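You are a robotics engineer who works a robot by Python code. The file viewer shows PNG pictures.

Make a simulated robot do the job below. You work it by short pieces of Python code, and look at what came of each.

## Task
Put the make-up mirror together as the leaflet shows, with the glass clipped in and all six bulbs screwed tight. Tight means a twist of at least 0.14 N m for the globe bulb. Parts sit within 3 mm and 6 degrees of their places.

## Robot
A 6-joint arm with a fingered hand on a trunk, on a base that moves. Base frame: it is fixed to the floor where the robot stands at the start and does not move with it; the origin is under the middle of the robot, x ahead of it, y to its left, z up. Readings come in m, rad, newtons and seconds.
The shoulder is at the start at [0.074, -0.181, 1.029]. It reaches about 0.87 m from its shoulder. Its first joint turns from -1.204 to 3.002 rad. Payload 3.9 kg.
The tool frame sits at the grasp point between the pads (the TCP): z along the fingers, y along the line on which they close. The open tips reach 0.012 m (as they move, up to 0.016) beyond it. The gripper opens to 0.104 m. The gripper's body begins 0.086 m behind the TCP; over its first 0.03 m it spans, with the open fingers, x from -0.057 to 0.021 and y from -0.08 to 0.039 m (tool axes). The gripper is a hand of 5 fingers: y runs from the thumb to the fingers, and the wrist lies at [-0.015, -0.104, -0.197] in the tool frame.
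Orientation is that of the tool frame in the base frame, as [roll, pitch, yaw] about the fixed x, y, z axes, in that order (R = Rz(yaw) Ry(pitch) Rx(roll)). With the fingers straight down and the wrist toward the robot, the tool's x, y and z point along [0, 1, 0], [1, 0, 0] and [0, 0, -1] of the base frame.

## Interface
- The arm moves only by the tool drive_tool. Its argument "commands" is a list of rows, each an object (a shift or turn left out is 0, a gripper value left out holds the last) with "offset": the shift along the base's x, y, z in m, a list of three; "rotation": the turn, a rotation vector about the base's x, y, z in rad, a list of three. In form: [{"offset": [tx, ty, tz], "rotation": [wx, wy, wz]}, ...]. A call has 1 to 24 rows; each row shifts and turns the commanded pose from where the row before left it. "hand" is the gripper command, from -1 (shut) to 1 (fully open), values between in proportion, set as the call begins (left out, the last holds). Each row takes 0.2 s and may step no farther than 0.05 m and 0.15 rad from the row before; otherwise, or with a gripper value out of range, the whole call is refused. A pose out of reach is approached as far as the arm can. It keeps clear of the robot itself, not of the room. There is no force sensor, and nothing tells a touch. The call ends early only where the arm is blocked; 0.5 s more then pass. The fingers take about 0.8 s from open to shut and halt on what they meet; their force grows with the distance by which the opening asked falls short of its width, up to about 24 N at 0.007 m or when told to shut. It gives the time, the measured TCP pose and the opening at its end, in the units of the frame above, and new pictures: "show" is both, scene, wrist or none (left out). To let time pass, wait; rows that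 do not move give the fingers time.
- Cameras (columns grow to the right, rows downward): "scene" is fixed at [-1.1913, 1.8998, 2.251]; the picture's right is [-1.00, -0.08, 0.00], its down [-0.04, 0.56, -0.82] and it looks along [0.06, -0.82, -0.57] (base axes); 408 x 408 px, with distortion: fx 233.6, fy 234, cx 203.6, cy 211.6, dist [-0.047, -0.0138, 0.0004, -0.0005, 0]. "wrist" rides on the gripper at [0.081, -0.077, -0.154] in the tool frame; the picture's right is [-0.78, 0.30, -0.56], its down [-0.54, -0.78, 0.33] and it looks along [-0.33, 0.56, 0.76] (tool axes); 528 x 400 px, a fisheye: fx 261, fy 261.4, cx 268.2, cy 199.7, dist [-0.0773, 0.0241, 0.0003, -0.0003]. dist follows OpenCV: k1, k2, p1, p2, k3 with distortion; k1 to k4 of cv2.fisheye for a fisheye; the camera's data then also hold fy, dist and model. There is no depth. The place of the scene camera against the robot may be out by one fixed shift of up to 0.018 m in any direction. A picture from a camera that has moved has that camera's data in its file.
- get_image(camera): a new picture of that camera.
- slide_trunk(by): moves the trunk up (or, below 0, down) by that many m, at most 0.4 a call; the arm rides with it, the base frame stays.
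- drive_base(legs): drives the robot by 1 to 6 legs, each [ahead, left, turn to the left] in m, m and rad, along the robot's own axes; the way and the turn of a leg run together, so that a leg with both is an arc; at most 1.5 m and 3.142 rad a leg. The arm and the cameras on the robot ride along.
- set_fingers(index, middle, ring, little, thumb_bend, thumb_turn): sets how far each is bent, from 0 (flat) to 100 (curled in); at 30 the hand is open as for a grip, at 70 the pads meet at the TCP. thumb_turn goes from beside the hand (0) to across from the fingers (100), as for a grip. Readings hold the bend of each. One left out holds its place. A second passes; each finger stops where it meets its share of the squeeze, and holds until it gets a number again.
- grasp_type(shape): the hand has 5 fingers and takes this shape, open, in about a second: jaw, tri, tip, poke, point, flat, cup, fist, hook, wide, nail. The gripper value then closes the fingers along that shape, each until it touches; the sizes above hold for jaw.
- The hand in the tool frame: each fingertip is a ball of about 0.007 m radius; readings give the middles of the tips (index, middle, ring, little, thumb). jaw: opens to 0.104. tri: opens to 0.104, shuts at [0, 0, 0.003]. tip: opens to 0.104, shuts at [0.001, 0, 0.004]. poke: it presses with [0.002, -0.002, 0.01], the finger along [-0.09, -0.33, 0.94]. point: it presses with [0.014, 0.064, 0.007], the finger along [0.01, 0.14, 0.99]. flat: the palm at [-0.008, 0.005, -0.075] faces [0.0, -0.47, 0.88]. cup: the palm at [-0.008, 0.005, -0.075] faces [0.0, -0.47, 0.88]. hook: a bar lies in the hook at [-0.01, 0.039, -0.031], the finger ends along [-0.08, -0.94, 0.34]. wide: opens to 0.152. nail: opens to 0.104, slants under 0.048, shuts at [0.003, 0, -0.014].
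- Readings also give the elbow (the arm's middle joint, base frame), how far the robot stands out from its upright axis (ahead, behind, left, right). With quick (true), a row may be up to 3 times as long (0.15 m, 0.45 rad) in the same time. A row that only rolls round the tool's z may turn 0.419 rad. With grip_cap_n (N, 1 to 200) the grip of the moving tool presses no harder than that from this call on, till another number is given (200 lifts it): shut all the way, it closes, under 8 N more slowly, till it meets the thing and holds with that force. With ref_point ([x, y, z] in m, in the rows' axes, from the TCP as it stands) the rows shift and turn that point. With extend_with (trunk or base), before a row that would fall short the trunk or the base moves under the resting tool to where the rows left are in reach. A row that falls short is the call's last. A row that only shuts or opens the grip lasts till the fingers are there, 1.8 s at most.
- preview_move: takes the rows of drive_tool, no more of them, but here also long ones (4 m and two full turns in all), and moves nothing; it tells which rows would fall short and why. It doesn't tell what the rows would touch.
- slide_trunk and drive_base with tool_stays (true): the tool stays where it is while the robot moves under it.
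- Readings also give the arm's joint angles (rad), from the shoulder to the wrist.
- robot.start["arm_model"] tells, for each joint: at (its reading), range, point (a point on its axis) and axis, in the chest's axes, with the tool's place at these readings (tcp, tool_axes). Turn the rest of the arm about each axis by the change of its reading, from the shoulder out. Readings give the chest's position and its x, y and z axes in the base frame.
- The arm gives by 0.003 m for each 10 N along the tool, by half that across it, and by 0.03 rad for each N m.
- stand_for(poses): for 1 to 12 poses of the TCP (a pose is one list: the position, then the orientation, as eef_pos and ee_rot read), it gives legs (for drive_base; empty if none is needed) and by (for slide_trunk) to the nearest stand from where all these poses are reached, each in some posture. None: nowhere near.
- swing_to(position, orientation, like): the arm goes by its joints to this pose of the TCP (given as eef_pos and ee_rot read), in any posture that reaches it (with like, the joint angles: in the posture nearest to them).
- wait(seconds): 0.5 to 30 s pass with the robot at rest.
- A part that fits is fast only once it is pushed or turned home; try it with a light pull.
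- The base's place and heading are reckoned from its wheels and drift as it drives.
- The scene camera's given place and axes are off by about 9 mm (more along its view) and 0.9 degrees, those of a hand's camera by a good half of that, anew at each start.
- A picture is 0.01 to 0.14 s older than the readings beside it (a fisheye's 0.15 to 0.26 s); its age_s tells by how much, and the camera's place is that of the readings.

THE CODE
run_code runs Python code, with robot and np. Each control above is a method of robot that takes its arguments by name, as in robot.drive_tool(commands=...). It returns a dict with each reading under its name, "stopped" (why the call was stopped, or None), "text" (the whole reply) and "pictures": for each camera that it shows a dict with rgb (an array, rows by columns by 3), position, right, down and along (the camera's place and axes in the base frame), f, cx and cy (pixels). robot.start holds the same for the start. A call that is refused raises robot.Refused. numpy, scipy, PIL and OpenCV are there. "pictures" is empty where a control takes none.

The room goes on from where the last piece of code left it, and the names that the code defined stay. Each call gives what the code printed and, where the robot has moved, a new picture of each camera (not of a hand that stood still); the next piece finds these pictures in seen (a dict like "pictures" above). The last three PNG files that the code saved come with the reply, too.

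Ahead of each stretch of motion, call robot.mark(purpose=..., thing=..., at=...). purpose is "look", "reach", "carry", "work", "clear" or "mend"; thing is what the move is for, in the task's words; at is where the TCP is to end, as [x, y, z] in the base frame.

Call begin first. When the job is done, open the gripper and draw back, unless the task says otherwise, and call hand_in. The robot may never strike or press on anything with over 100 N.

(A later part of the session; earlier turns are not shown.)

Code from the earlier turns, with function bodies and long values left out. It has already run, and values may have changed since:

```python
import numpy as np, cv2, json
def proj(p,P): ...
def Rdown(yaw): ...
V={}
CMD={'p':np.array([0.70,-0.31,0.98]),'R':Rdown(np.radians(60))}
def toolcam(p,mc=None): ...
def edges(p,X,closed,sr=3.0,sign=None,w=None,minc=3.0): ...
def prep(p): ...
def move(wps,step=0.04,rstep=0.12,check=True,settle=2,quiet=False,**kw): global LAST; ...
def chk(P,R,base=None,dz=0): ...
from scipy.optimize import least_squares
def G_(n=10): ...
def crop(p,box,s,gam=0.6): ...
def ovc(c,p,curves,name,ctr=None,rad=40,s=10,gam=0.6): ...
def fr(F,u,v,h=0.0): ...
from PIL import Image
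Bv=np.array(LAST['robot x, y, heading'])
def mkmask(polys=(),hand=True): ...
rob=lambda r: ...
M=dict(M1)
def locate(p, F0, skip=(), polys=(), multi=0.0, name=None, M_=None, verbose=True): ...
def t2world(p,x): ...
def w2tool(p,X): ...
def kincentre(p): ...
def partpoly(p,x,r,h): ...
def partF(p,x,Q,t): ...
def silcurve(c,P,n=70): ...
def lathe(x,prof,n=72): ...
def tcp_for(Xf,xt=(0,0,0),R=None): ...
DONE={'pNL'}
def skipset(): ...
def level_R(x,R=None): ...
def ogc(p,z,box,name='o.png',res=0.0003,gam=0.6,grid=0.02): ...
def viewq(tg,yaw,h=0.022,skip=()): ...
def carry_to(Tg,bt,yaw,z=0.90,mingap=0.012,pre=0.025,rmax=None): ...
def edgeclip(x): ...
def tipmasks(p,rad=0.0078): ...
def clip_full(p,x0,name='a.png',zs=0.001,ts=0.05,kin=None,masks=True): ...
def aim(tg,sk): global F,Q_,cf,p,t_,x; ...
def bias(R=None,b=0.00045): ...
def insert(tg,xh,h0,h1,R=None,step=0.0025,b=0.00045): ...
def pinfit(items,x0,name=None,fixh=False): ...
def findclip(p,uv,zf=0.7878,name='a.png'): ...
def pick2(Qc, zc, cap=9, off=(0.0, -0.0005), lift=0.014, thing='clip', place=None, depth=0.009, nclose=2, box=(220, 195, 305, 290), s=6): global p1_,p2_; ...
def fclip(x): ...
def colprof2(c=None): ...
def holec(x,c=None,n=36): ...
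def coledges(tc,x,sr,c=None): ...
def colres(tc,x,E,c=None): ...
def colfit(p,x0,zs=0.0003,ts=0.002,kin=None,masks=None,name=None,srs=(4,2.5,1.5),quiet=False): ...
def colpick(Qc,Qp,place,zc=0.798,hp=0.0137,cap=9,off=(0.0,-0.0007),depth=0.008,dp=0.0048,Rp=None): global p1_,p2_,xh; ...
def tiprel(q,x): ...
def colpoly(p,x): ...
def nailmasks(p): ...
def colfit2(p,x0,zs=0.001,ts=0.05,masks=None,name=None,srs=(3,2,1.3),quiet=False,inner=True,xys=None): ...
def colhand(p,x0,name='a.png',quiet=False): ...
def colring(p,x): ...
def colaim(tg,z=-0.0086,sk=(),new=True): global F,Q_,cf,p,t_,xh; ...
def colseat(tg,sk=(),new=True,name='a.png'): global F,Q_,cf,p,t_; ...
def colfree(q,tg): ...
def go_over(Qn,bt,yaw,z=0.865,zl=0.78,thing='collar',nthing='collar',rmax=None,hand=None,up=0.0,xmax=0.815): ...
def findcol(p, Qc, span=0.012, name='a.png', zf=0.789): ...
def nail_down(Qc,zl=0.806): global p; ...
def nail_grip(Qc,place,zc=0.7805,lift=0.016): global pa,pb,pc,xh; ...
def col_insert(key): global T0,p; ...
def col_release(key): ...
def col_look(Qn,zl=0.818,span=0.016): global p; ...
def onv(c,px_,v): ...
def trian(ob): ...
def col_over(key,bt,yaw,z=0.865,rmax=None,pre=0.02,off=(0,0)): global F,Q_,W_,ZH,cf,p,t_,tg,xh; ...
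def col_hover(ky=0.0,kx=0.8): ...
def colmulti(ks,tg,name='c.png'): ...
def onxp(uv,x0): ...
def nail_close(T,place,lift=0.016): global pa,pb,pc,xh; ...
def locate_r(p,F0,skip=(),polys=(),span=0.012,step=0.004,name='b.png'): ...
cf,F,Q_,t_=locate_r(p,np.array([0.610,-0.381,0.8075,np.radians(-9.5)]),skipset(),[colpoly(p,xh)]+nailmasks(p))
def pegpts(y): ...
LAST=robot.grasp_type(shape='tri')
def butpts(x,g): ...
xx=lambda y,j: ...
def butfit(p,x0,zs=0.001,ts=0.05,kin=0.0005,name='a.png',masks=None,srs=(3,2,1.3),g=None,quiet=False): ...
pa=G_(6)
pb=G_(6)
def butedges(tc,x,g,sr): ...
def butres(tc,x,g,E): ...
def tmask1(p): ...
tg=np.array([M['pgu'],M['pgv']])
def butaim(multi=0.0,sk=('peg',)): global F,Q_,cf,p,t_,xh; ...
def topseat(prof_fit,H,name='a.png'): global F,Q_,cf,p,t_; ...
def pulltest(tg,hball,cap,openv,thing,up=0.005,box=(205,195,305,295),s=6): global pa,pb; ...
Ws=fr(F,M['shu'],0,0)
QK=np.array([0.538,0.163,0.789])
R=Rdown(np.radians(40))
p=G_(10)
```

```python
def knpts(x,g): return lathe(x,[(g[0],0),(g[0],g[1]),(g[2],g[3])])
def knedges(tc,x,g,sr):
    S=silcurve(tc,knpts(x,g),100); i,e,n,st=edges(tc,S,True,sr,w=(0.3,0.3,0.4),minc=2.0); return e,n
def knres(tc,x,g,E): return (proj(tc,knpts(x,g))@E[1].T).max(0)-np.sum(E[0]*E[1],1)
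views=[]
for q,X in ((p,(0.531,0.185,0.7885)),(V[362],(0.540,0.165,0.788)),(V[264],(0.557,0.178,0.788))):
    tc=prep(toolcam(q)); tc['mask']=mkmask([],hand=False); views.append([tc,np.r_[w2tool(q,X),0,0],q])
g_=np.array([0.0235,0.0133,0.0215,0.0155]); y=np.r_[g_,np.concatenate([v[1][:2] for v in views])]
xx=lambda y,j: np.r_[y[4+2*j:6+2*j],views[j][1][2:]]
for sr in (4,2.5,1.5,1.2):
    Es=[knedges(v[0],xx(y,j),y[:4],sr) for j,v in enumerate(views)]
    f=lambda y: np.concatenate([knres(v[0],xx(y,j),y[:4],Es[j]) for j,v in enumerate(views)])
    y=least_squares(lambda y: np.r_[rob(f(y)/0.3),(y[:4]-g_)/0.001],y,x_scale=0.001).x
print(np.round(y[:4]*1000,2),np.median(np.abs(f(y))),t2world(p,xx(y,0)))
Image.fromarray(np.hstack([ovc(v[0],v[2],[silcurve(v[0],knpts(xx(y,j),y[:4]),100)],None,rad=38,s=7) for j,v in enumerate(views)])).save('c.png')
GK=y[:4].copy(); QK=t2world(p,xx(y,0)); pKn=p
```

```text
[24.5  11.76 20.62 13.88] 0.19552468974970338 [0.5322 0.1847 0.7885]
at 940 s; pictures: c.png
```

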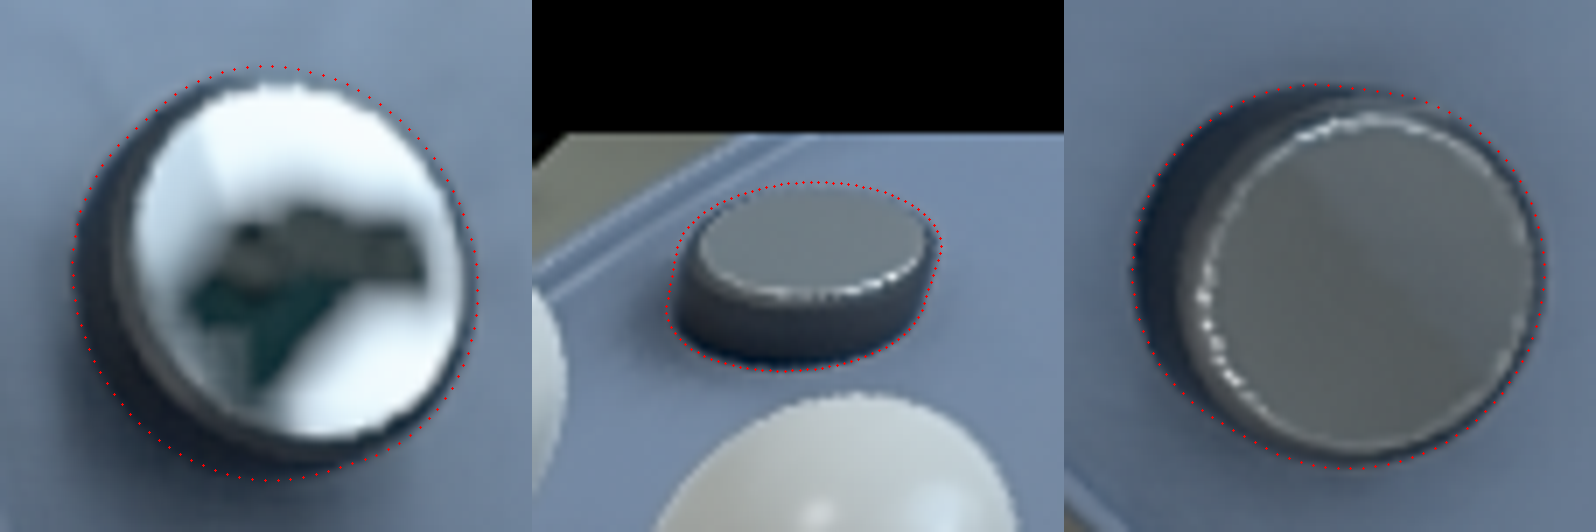

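```python
R=CMD['R']; T=np.r_[QK[:2]+0.0003*R[:2,1],0.7975]
move([(T+[0,0,0.026],R,0.02)],settle=2,quiet=True)
def knfit(p,x0,zs=0.001,ts=0.05,kin=None,name='a.png',masks=None,srs=(3,2,1.3),quiet=False,g=None):
    g=GK if g is None else g
    tc=prep(toolcam(p)); tc['mask']=mkmask(knmask(p) if masks is None else masks,hand=False); x=np.array(x0,float); kc=kincentre(p)
    for sr in srs:
        E=knedges(tc,x,g,sr)
        def f(x):
            mid=lathe(x,[(0,0.007)],1)[0]
            return np.r_[rob(knres(tc,x,g,E)/0.3),(x[3:5]-np.array(x0[3:5]))/ts,(x[2]-x0[2])/zs,[] if kin is None else (mid[:2]-kc[:2]-[0.0002,0.0003])/kin]
        x=least_squares(f,x,x_scale=[0.001]*3+[0.02]*2).x
    knfit.med=np.median(np.abs(knres(tc,x,g,E)))
    if name:
        cv=[silcurve(tc,knpts(x,g),120),lathe(x,[(g[2],g[3])],60)]; im=ovc(tc,p,cv,None,rad=48,s=9,gam=0.6); u,v=proj(tc,np.vstack(cv)).mean(0).astype(int)
        for a in E[0]: cv2.circle(im,(int((a[0]-u+48+0.5)*9),int((a[1]-v+48+0.5)*9)),2,(0,0,255),-1)
        Image.fromarray(im).save(name)
    if not quiet: print('knob',np.round(x[:3]*1000,2),'tilt deg',np.round(np.degrees(x[3:5]),1),len(E[0]),'med',round(knfit.med,2),'kin',np.round(kc*1000,1))
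    return x
def knmask(p): return tmask1(p)+[np.array([(290,235),(345,205),(345,305),(268,305),(275,275)],float)]
p=G_(6); x=knfit(p,np.r_[w2tool(p,QK),0,0],zs=0.0002,ts=0.002,srs=(5,3,1.5),name='b.png'); QK=t2world(p,x); print(QK)
T=np.r_[QK[:2]+0.0003*R[:2,1],0.7975]
assert np.linalg.norm(T[:2]-CMD['p'][:2])<0.004
move([(T+[0,0,0.017],R,0.009),(T+[0,0,0.005],R,0.006),(T-[0,0,0.001],R,0.003)],settle=1,quiet=True)
move([],check=False,settle=3,hand=-1,grip_cap_n=12)
pa=G_(8); print(np.round(np.array(LAST['fingertips'])[[0,1,4]]*1000,1).tolist()); xa=knfit(pa,np.r_[0,0,0.0102,0,0],zs=0.0002,ts=0.002,srs=(5,3,1.5))
```

```text
knob [-1.76  0.81 34.83] tilt deg [-0.1 -0.1] 89 med 0.27 kin [-0.9  0.4 36.1]
[0.5342 0.1841 0.7887]
t 943.7 pos [0.5365 0.1788 0.7968] err [ 2.1 -5.5  0.3] rot [ 18.   -1.5 -19. ] gap 0.0407 q [ 0.05  0.37  1.9   0.23 -1.24  0.26]
[[8.9, 25.6, 3.8], [-9.1, 26.1, 4.3], [0.4, -30.7, 3.0]]
knob [ 0.32 -1.31 10.08] tilt deg [-0. -0.] 50 med 0.2 kin [-0.9 -1.7 29. ]
at 944 s; pictures: scene, wrist, b.png, a.png
```

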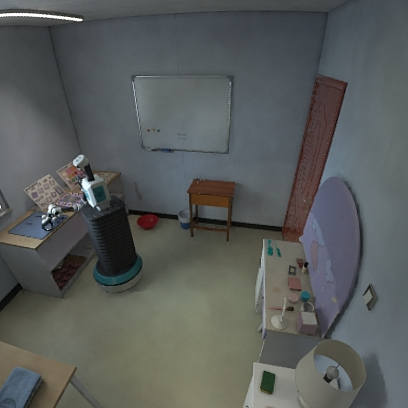

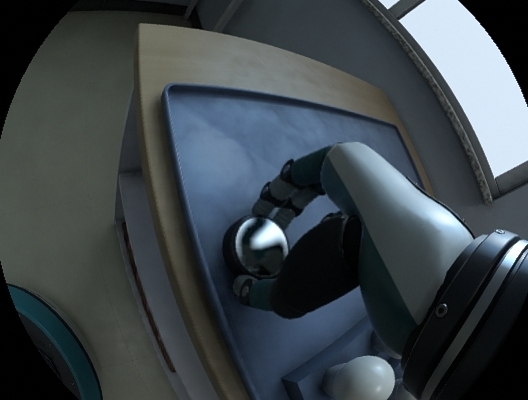

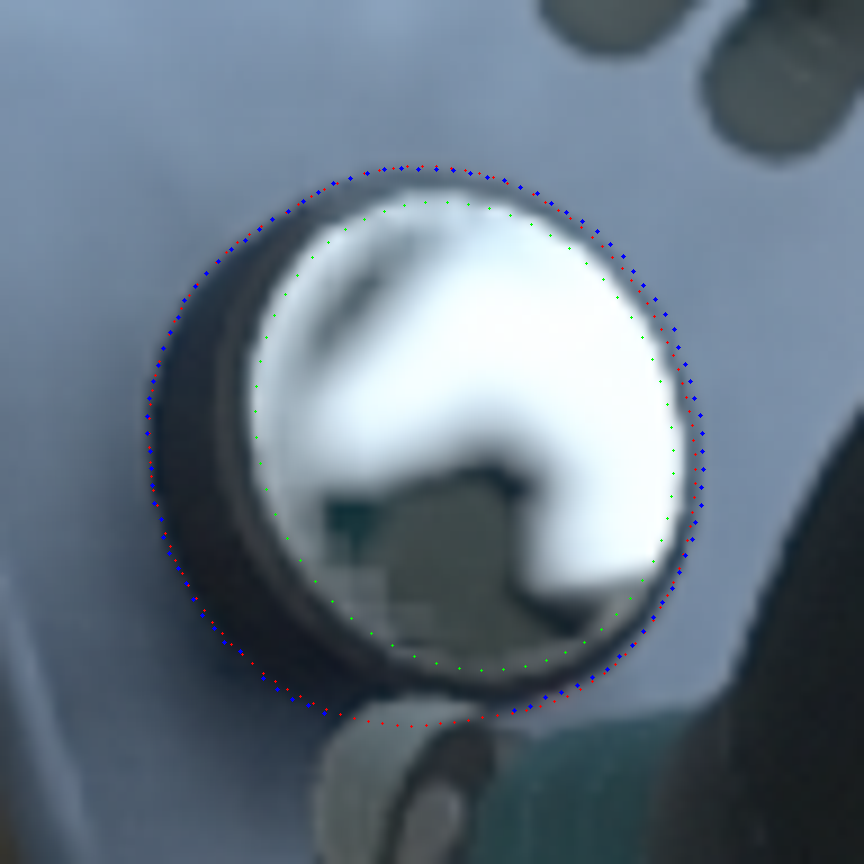

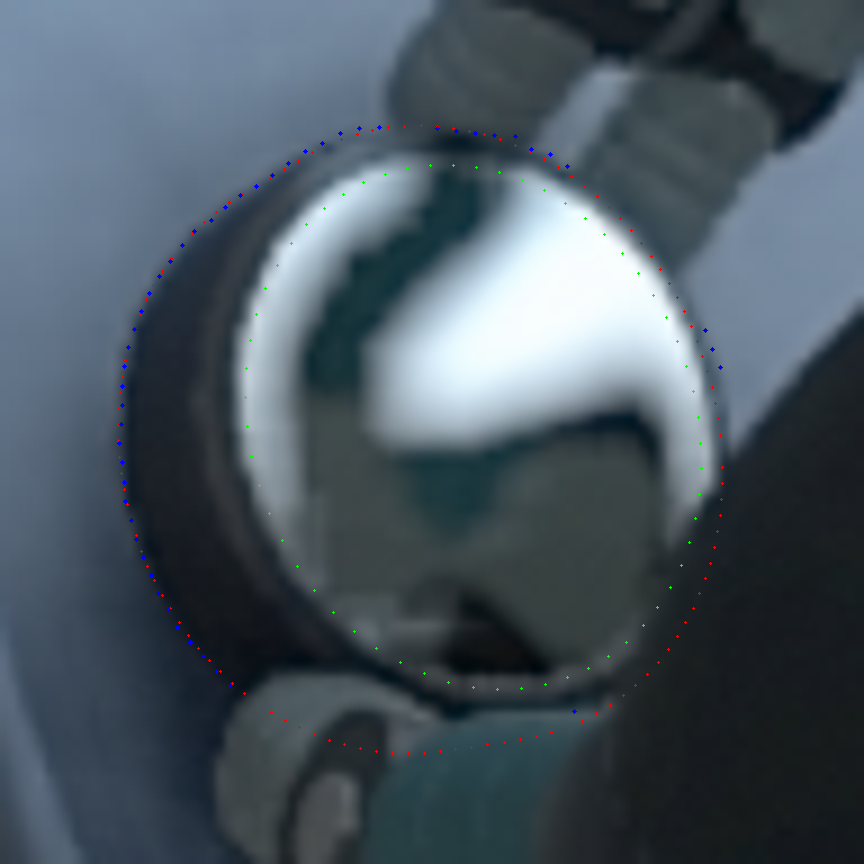

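```python
def knedges(tc,x,g,sr):
    S=silcurve(tc,knpts(x,g),100); i,e,n,st=edges(tc,S,True,sr,w=(0.3,0.3,0.4),minc=2.0)
    t=lathe(x,[(g[4],g[5])],72); top=proj(tc,t).astype(np.float32); m=np.array([cv2.pointPolygonTest(top,(float(a[0]),float(a[1])),True)<-4.5 for a in e],bool)
    i2,e2,n2,st2=edges(tc,t,True,sr,w=(-0.3,-0.35,-0.35),minc=5); return e[m],n[m],i2,e2,n2
def knres(tc,x,g,E):
    e,n,i2,e2,n2=E; return np.r_[(proj(tc,knpts(x,g))@n.T).max(0)-np.sum(e*n,1),np.sum((proj(tc,lathe(x,[(g[4],g[5])],72)[i2])-e2)*n2,1)]
views=[]
for q,x0 in ((pa,xa),(p,x),(pKn,np.r_[w2tool(pKn,[0.5322,0.1847,0.7885]),0,0])):
    tc=prep(toolcam(q)); tc['mask']=mkmask(knmask(q) if q is not pKn else [],hand=False); views.append([tc,x0.copy(),q])
g_=np.array([0.024,0.012,0.022,0.014,0.0215,0.0143]); y=np.r_[g_,np.concatenate([v[1][:2] for v in views])]
xx=lambda y,j: np.r_[y[6+2*j:8+2*j],views[j][1][2],0,0]
for sr in (3,2,1.3):
    Es=[knedges(v[0],xx(y,j),y[:6],sr) for j,v in enumerate(views)]
    f=lambda y: np.concatenate([knres(v[0],xx(y,j),y[:6],Es[j]) for j,v in enumerate(views)])
    y=least_squares(lambda y: np.r_[rob(f(y)/0.3),(y[:6]-g_)/0.001],y,x_scale=0.001).x
print(np.round(y*1000,2),np.median(np.abs(f(y)))); GK=y[:6].copy()
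xa=knfit(pa,xx(y,0),zs=0.001,ts=0.05,name='b.png')
tg=np.array([M['shu'],0.0]); Ws=fr(F,*tg,0)
robot.mark(purpose='carry',thing='knob',at=list(Ws+[0,0,0.0102]))
move([(T+[0,0,0.014],R,0.007)],settle=2)
pb=G_(6); xb=knfit(pb,xa,zs=0.002,ts=0.1,name=None)
LAST=robot.wait(seconds=1.5)
pc=G_(6); xh=knfit(pc,xb,zs=0.002,ts=0.1); print(LAST['finger_gap'])
```

```text
[24.36 12.67 22.   14.   21.16 14.68  0.54 -1.46 -1.58  0.47 20.52  9.22] 0.15712162943031585
knob [ 0.59 -1.65  9.53] tilt deg [-0.3 -0.5] 36 med 0.09 kin [-0.9 -1.7 29. ]
t 944.8 pos [0.5355 0.1785 0.8098] err [ 1.1 -5.8 -1.7] rot [ 17.9  -2.9 -19. ] gap 0.0404 q [ 0.06  0.38  1.93  0.24 -1.28  0.28]
knob [ 0.49 -1.42 10.24] tilt deg [-0.8 -0. ] 35 med 0.08 kin [-0.9 -1.7 29. ]
knob [ 0.49 -1.45 10.22] tilt deg [-0.8 -0.1] 36 med 0.08 kin [-0.9 -1.7 29. ]
0.0404
at 946 s; pictures: scene, wrist, b.png, a.png
```

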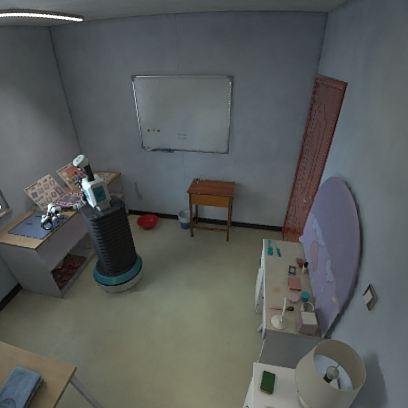

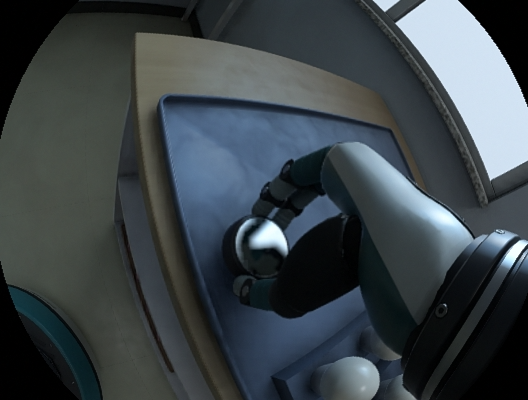

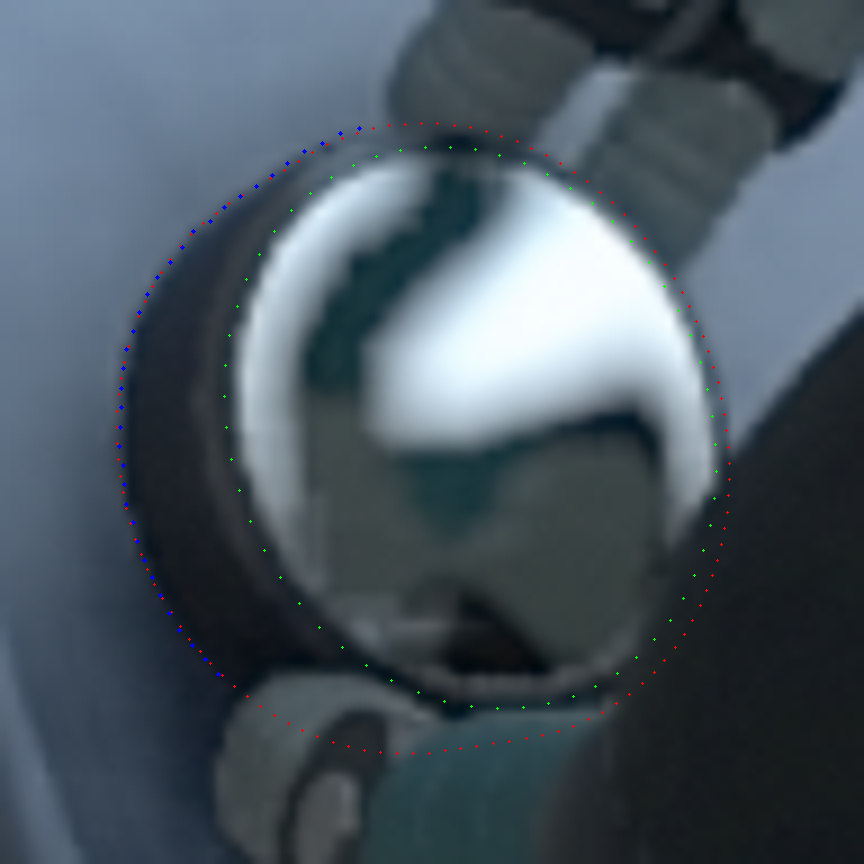

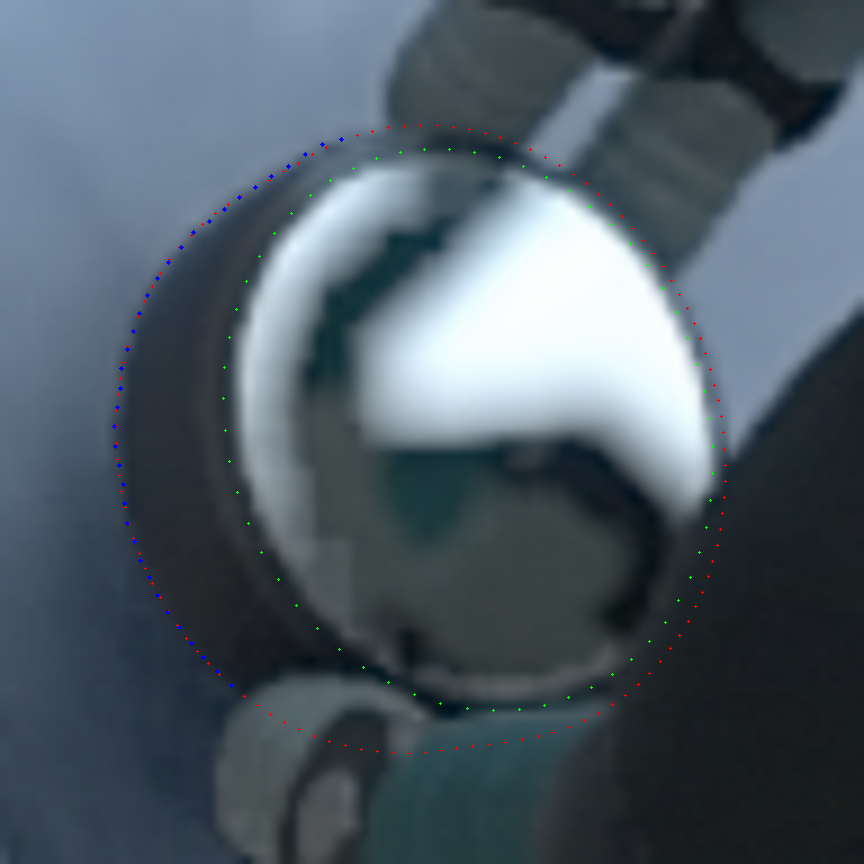

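```python
carry_to(Ws,(Bv[0],Bv[1],-0.02),-9,z=0.895,mingap=0.036,pre=0.035)
move([(np.r_[Ws[:2],0.85],Rdown(np.radians(-9)))],step=0.025,settle=3)
def knaim(multi=0.0,sk=('shaft',),robust=False):
    global p,xh,cf,F,Q_,t_
    p=G_(10); xh=knfit(p,xh,zs=0.001,ts=0.05)
    po=[partpoly(p,xh,0.0245,0.0147)]
    cf,F,Q_,t_=locate_r(p,F,skipset()+sk,po,span=0.02,step=0.005) if robust else locate(p,F,skip=skipset()+sk,polys=po,multi=multi,name='b.png')
    print('knob - shaft',np.round((partF(p,xh,Q_,t_)-np.r_[tg,0])*1000,2),LAST['finger_gap'])
knaim(robust=True)
```

```text
margins 0.64 0.7 start [0.616 0.149 0.895] x max by the leaflet 0.598
t 948.6 pos [0.6166 0.1424 0.8928] err [ 1.  -6.7 -2.2] rot [ 17.9  -3.1 -15.8] gap 0.0407 q [ 0.2   0.72  1.88  0.56 -1.33  0.36]
t 951.2 stopped None pos [ 0.4633 -0.3518  0.8926] rot [ 3.128 -0.014  1.418] gap 0.041 q [ 0.19  0.72  0.    1.88  0.56 -1.33  0.36] bend [55.0, 55.0, 100.0, 100.0, 55.0, 100.0]
base [-0.028, 0.074, -0.003] [0.554, 0.315, 0.284, 0.486]
ridden cmd - reading [-0.2  7.6  2.4] [-11.9  15.5  12.8] None
t 953.0 pos [ 0.4595 -0.361   0.8466] err [ 0.5 -7.8 -3.4] rot [ 14.2 -12.1 -11.8] gap 0.041 q [ 0.14  0.69  1.8   0.52 -1.22  0.33]
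knob [ 0.18 -1.31 10.3 ] tilt deg [ 0.1 -1.5] 33 med 0.19 kin [-0.9 -1.8 29. ]
locate_r med 0.08 293 322 F [ 0.6112 -0.3693  0.8094] -8.87 tilt mrad [ 9.6 15.8] TCP in frame [-153.1   -8.2   40.6]
knob - shaft [ 3.12 -7.81 30.31] 0.041
at 953 s; pictures: scene, wrist, a.png, b.png
```

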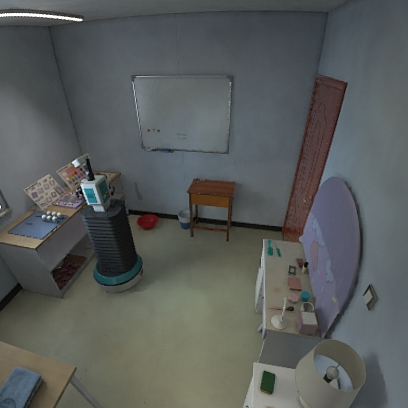

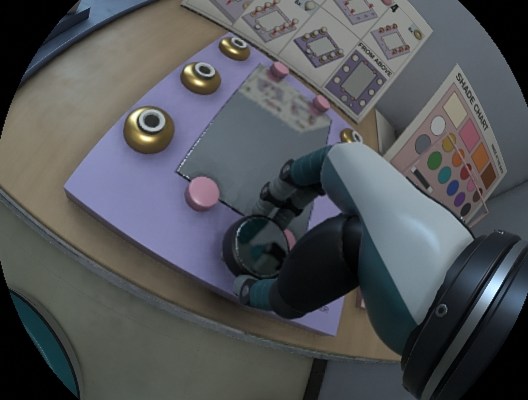

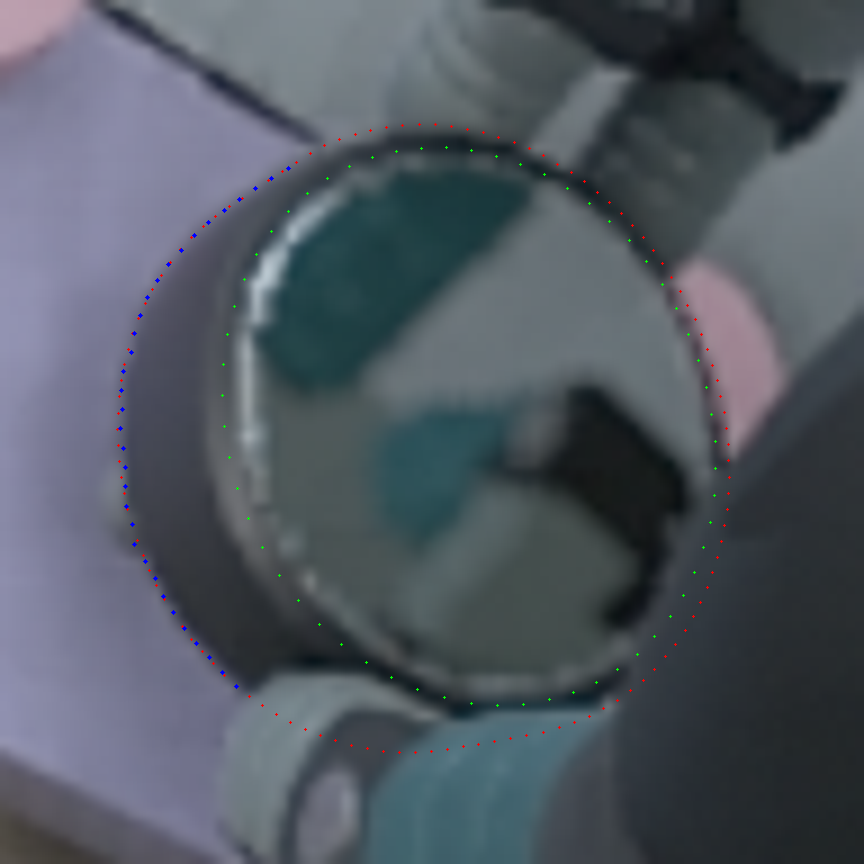

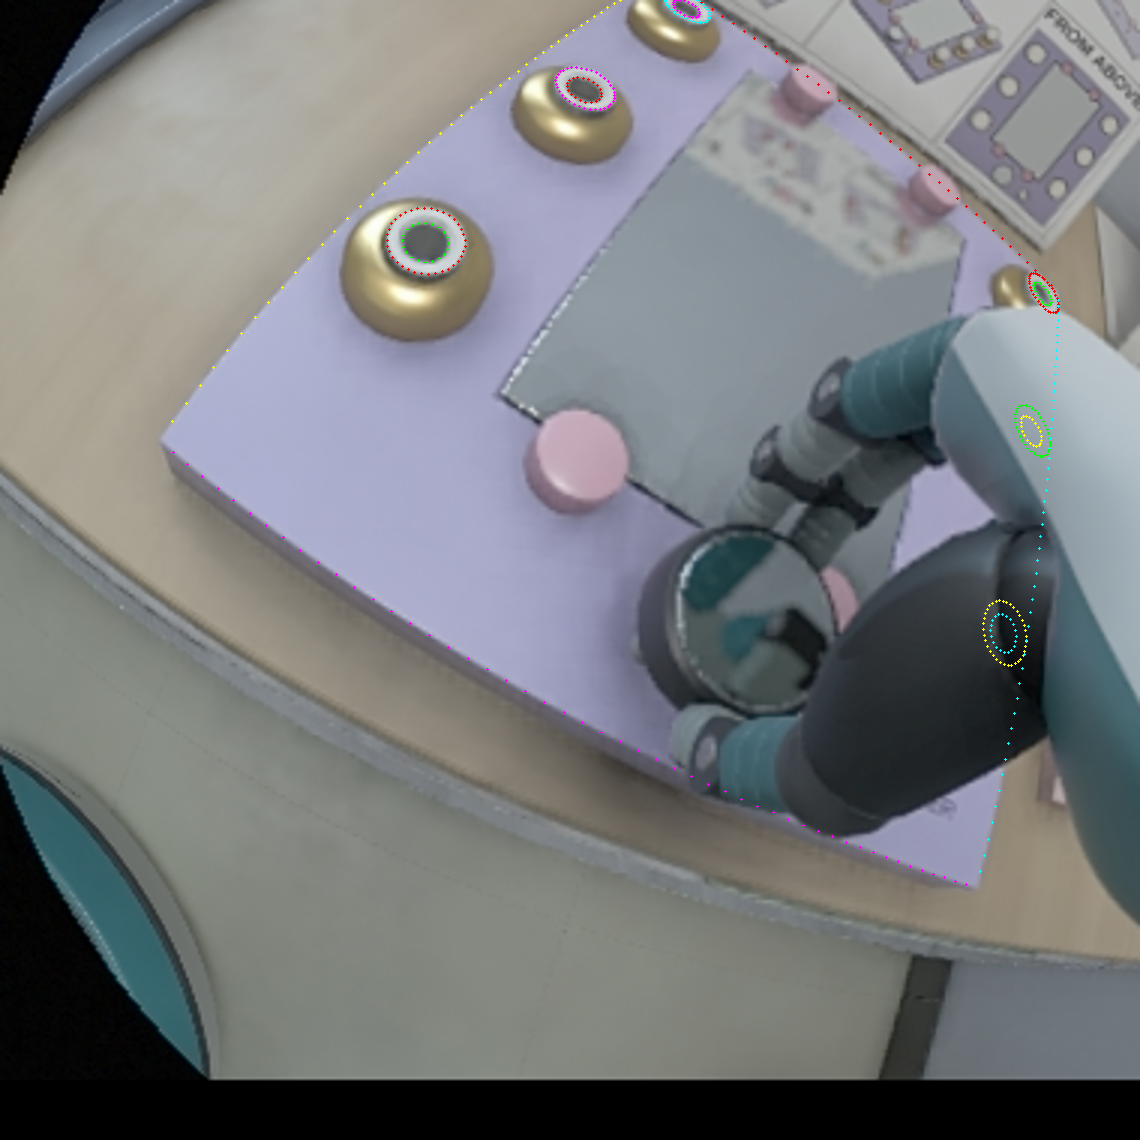

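```python
xh=np.r_[0.0004,-0.0014,0.01025,0,0]
Rl=level_R(xh); T=tcp_for(np.r_[tg,0.0102],xh[:3],Rl)
move([(T+[0,0,0.009],Rl,0.012),(T,Rl,0.008)],settle=3); knaim()
```

```text
t 954.4 pos [ 0.4574 -0.3544  0.8275] err [ 0.3 -9.1 -2.2] rot [ 13.8 -15.1 -11.7] gap 0.0412 q [ 0.13  0.63  1.78  0.46 -1.2   0.3 ]
knob [ 0.29 -1.27 10.66] tilt deg [ 0.1 -1.4] 32 med 0.18 kin [-0.9 -2.  29.3]
locate med 0.12 312 347 F [ 0.6128 -0.3668  0.807 ] -8.87 tilt mrad [11.7 15. ] TCP in frame [-157.3   -3.2   22.8]
knob - shaft [-1.09 -2.91 12.09] 0.0412
at 954 s; pictures: scene, wrist, a.png, b.png
```

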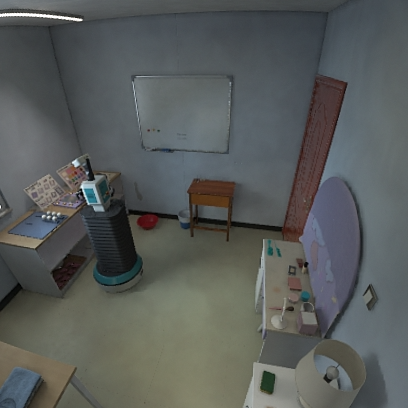

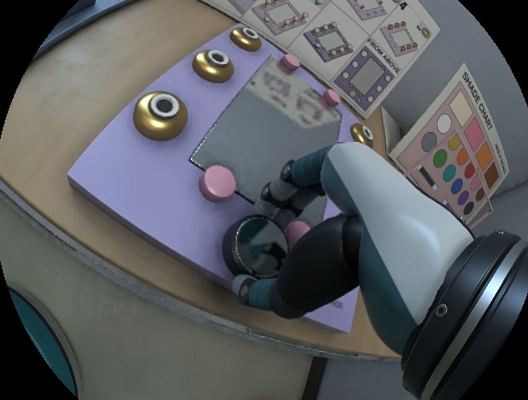

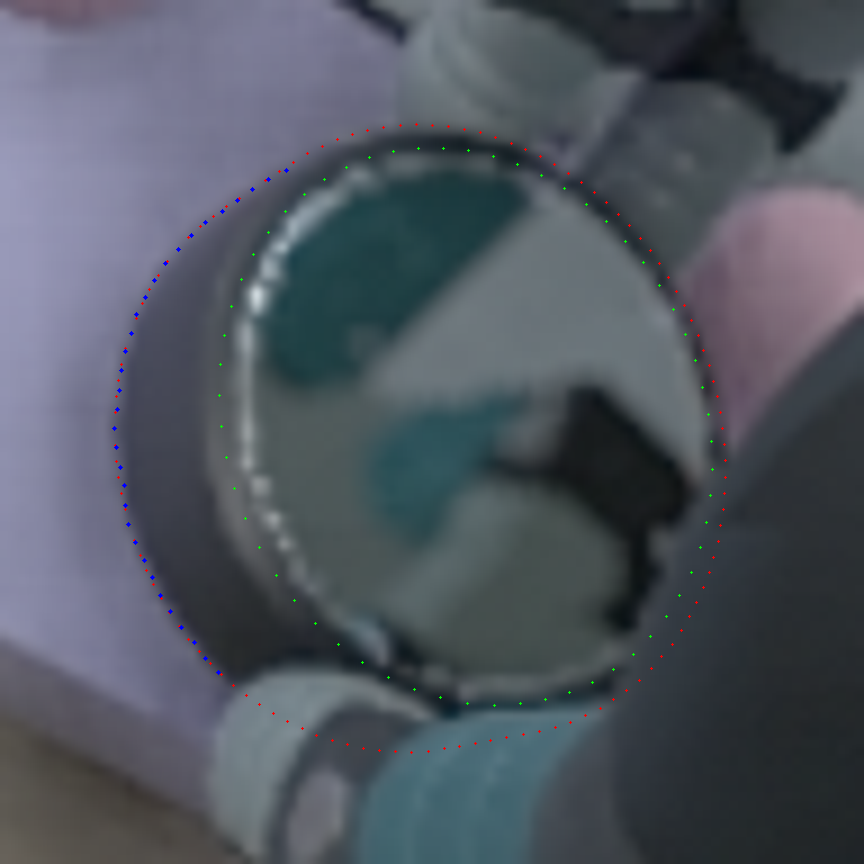

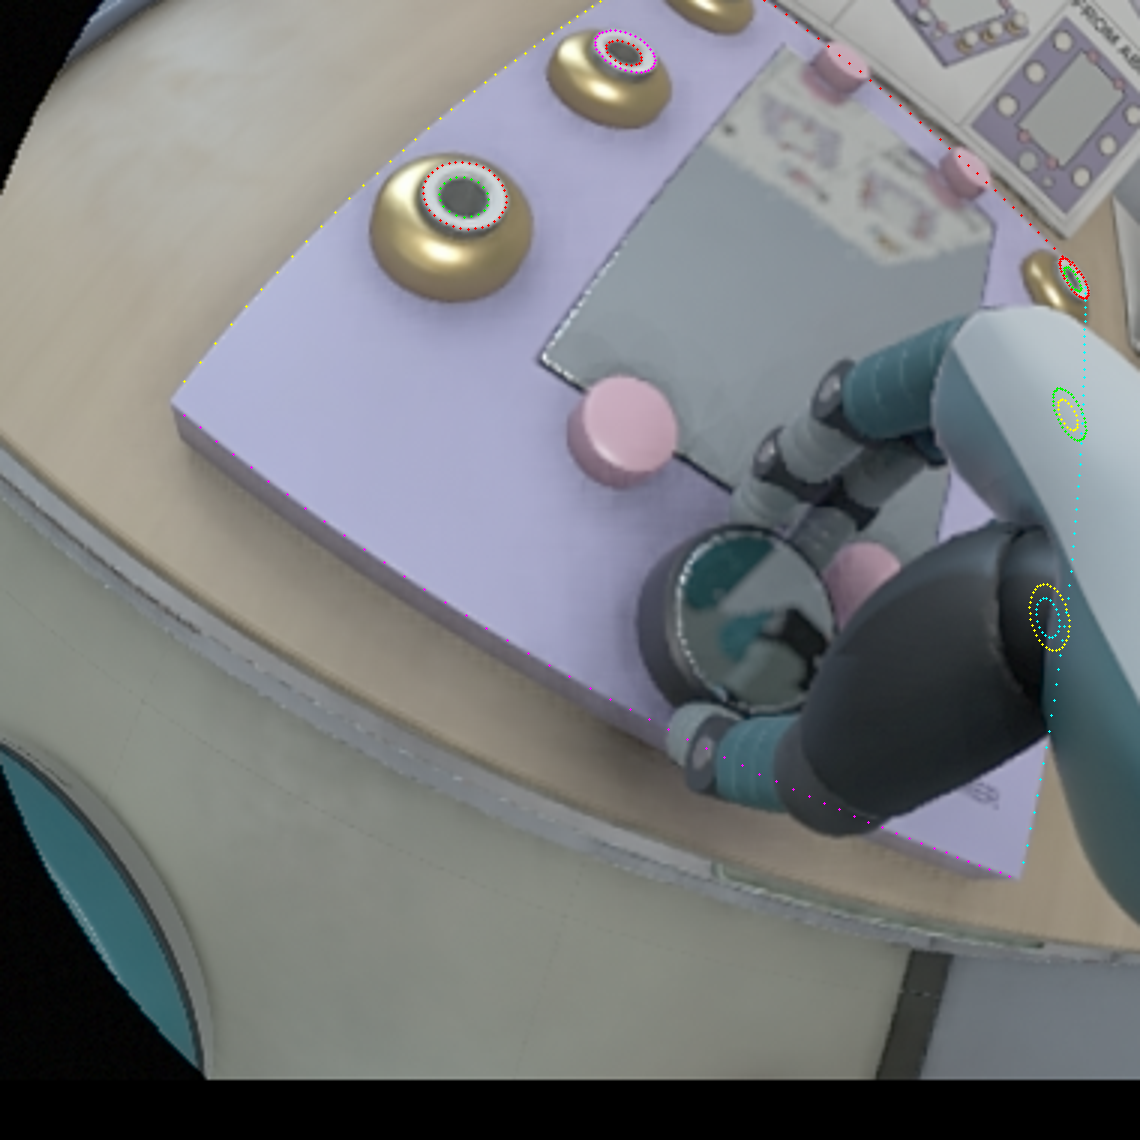

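```python
def knrim(p,z=0.0103):
    tc=prep(toolcam(p)); tc['mask']=mkmask(knmask(p),hand=False); y=np.r_[xh[:2],0.024,0.0128]
    G=lambda y: np.r_[y[2],y[3],y[2]-0.0022,y[3]+0.0015]
    for sr in (1.5,1.0):
        i,e,n,st=edges(tc,silcurve(tc,knpts(np.r_[y[:2],z,0,0],G(y)),120),True,sr,w=(0.3,0.3,0.4),minc=4.0)
        f=lambda y: (proj(tc,knpts(np.r_[y[:2],z,0,0],G(y)))@n.T).max(0)-np.sum(e*n,1)
        y=least_squares(lambda y: np.r_[rob(f(y)/0.3),(y[2]-0.024)/0.0005,(y[3]-0.0128)/0.001],y,x_scale=0.001).x
    print('rim',np.round(y*1000,2),len(i),round(np.median(np.abs(f(y))),2)); return np.r_[y[:2],z,0,0]
xr=knrim(p)
xh=np.r_[0.5*(xr[:2]+xh[:2]),0.0104,0,0]; T=tcp_for(np.r_[tg,0.0098],xh[:3]); move([(T,None)],settle=3); knaim(); xr=knrim(p); print(np.round((partF(p,xr,Q_,t_)-np.r_[tg,0])*1000,2))
```

```text
rim [ 0.49 -1.64 24.18 13.51] 71 0.14
t 955.3 pos [ 0.4592 -0.3513  0.8266] err [ 0.4 -8.5 -0.5] rot [ 12.8 -14.9 -13.7] gap 0.0412 q [ 0.14  0.61  1.78  0.45 -1.21  0.3 ]
knob [ 0.09 -1.28 10.55] tilt deg [ 0.  -1.5] 33 med 0.14 kin [-0.9 -2.  29.3]
locate med 0.13 308 345 F [ 0.6131 -0.3667  0.8074] -8.82 tilt mrad [12.2 14.7] TCP in frame [-156.3   -0.4   19.7]
knob - shaft [-0.13 -0.31  9.14] 0.0412
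rim [ 0.02 -1.47 24.43 12.89] 71 0.18
[-0.32 -0.37  9.4 ]
at 955 s; pictures: scene, wrist, a.png, b.png
```

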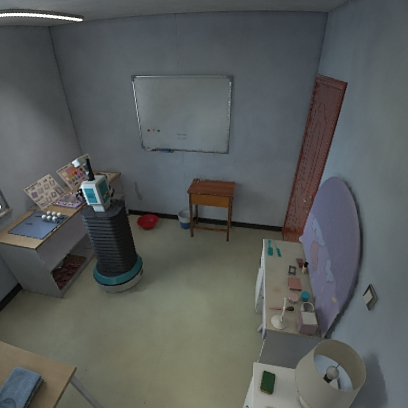

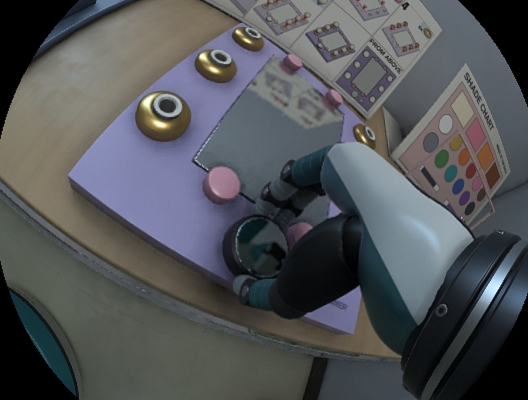

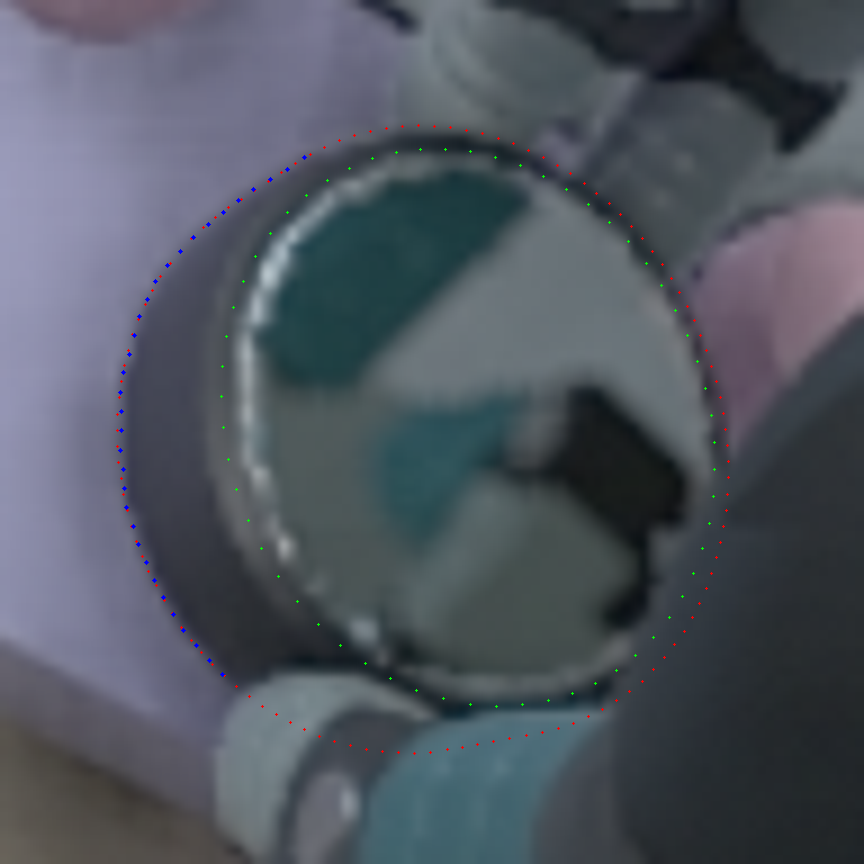

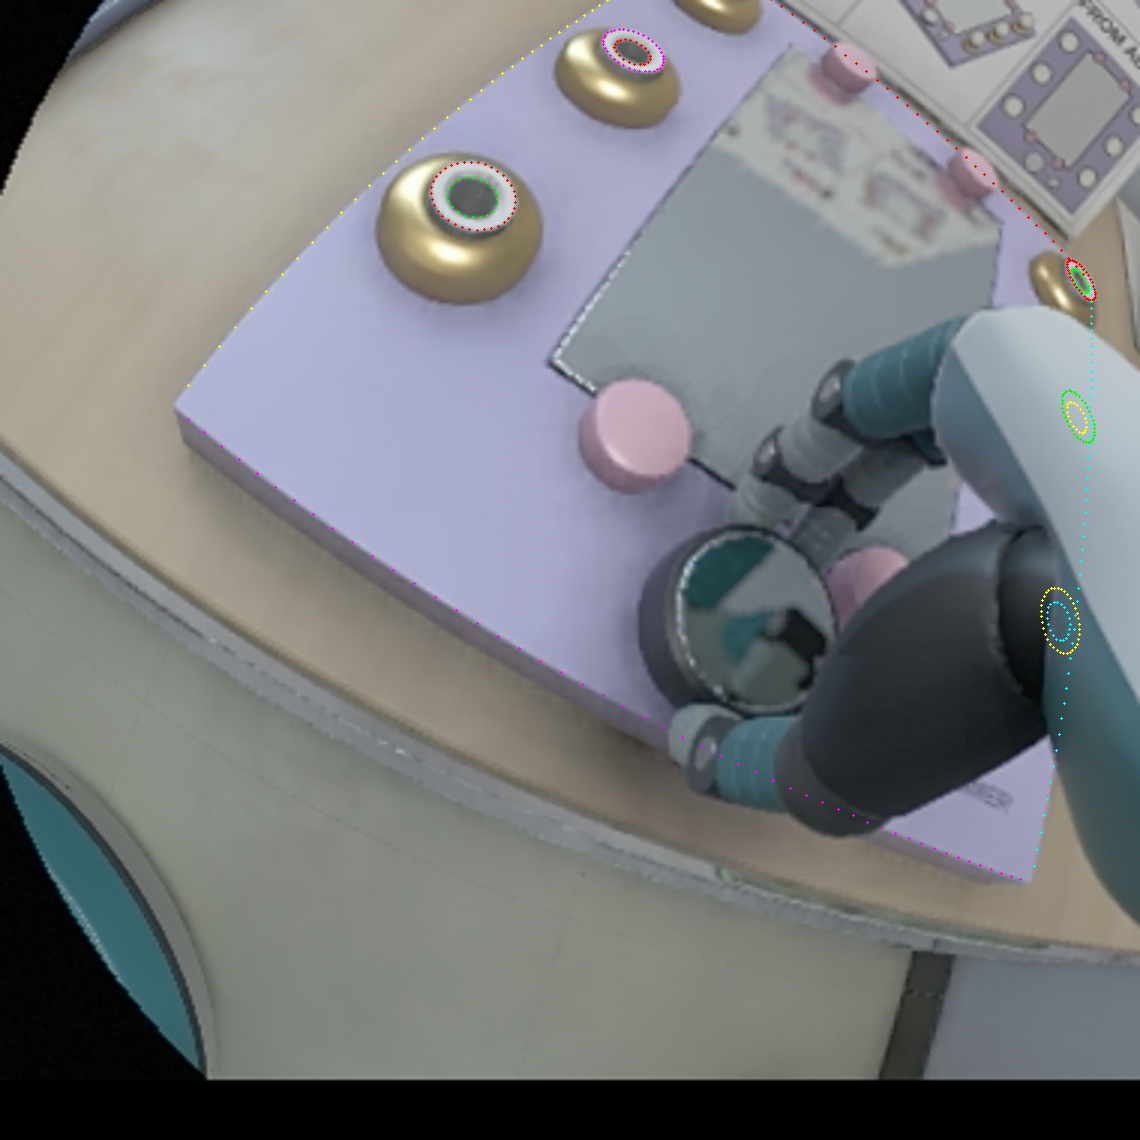

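```python
xh[:2]=0.5*(xh[:2]+xr[:2]); T0=tcp_for(np.r_[tg,0]+bias(CMD['R'],0.0004),xh[:3])
move([(T0+[0,0,0.009],None),(T0+[0,0,0.0005],None,0.0018)],settle=2); knaim()
```

```text
t 957.0 pos [ 0.4599 -0.3506  0.8155] err [ 1.2 -8.3 -3. ] rot [ 14.  -14.1 -10.7] gap 0.0408 q [ 0.14  0.59  1.75  0.43 -1.19  0.28]
knob [-0.55 -2.03  9.86] tilt deg [-0.2 -2.5] 34 med 0.18 kin [-0.8 -2.2 29.5]
locate med 0.12 304 336 F [ 0.6119 -0.3672  0.8075] -8.88 tilt mrad [12.6 15.2] TCP in frame [-155.3    0.7   11. ]
knob - shaft [0.11 0.19 1.13] 0.0408
at 957 s; pictures: scene, wrist, a.png, b.png
```

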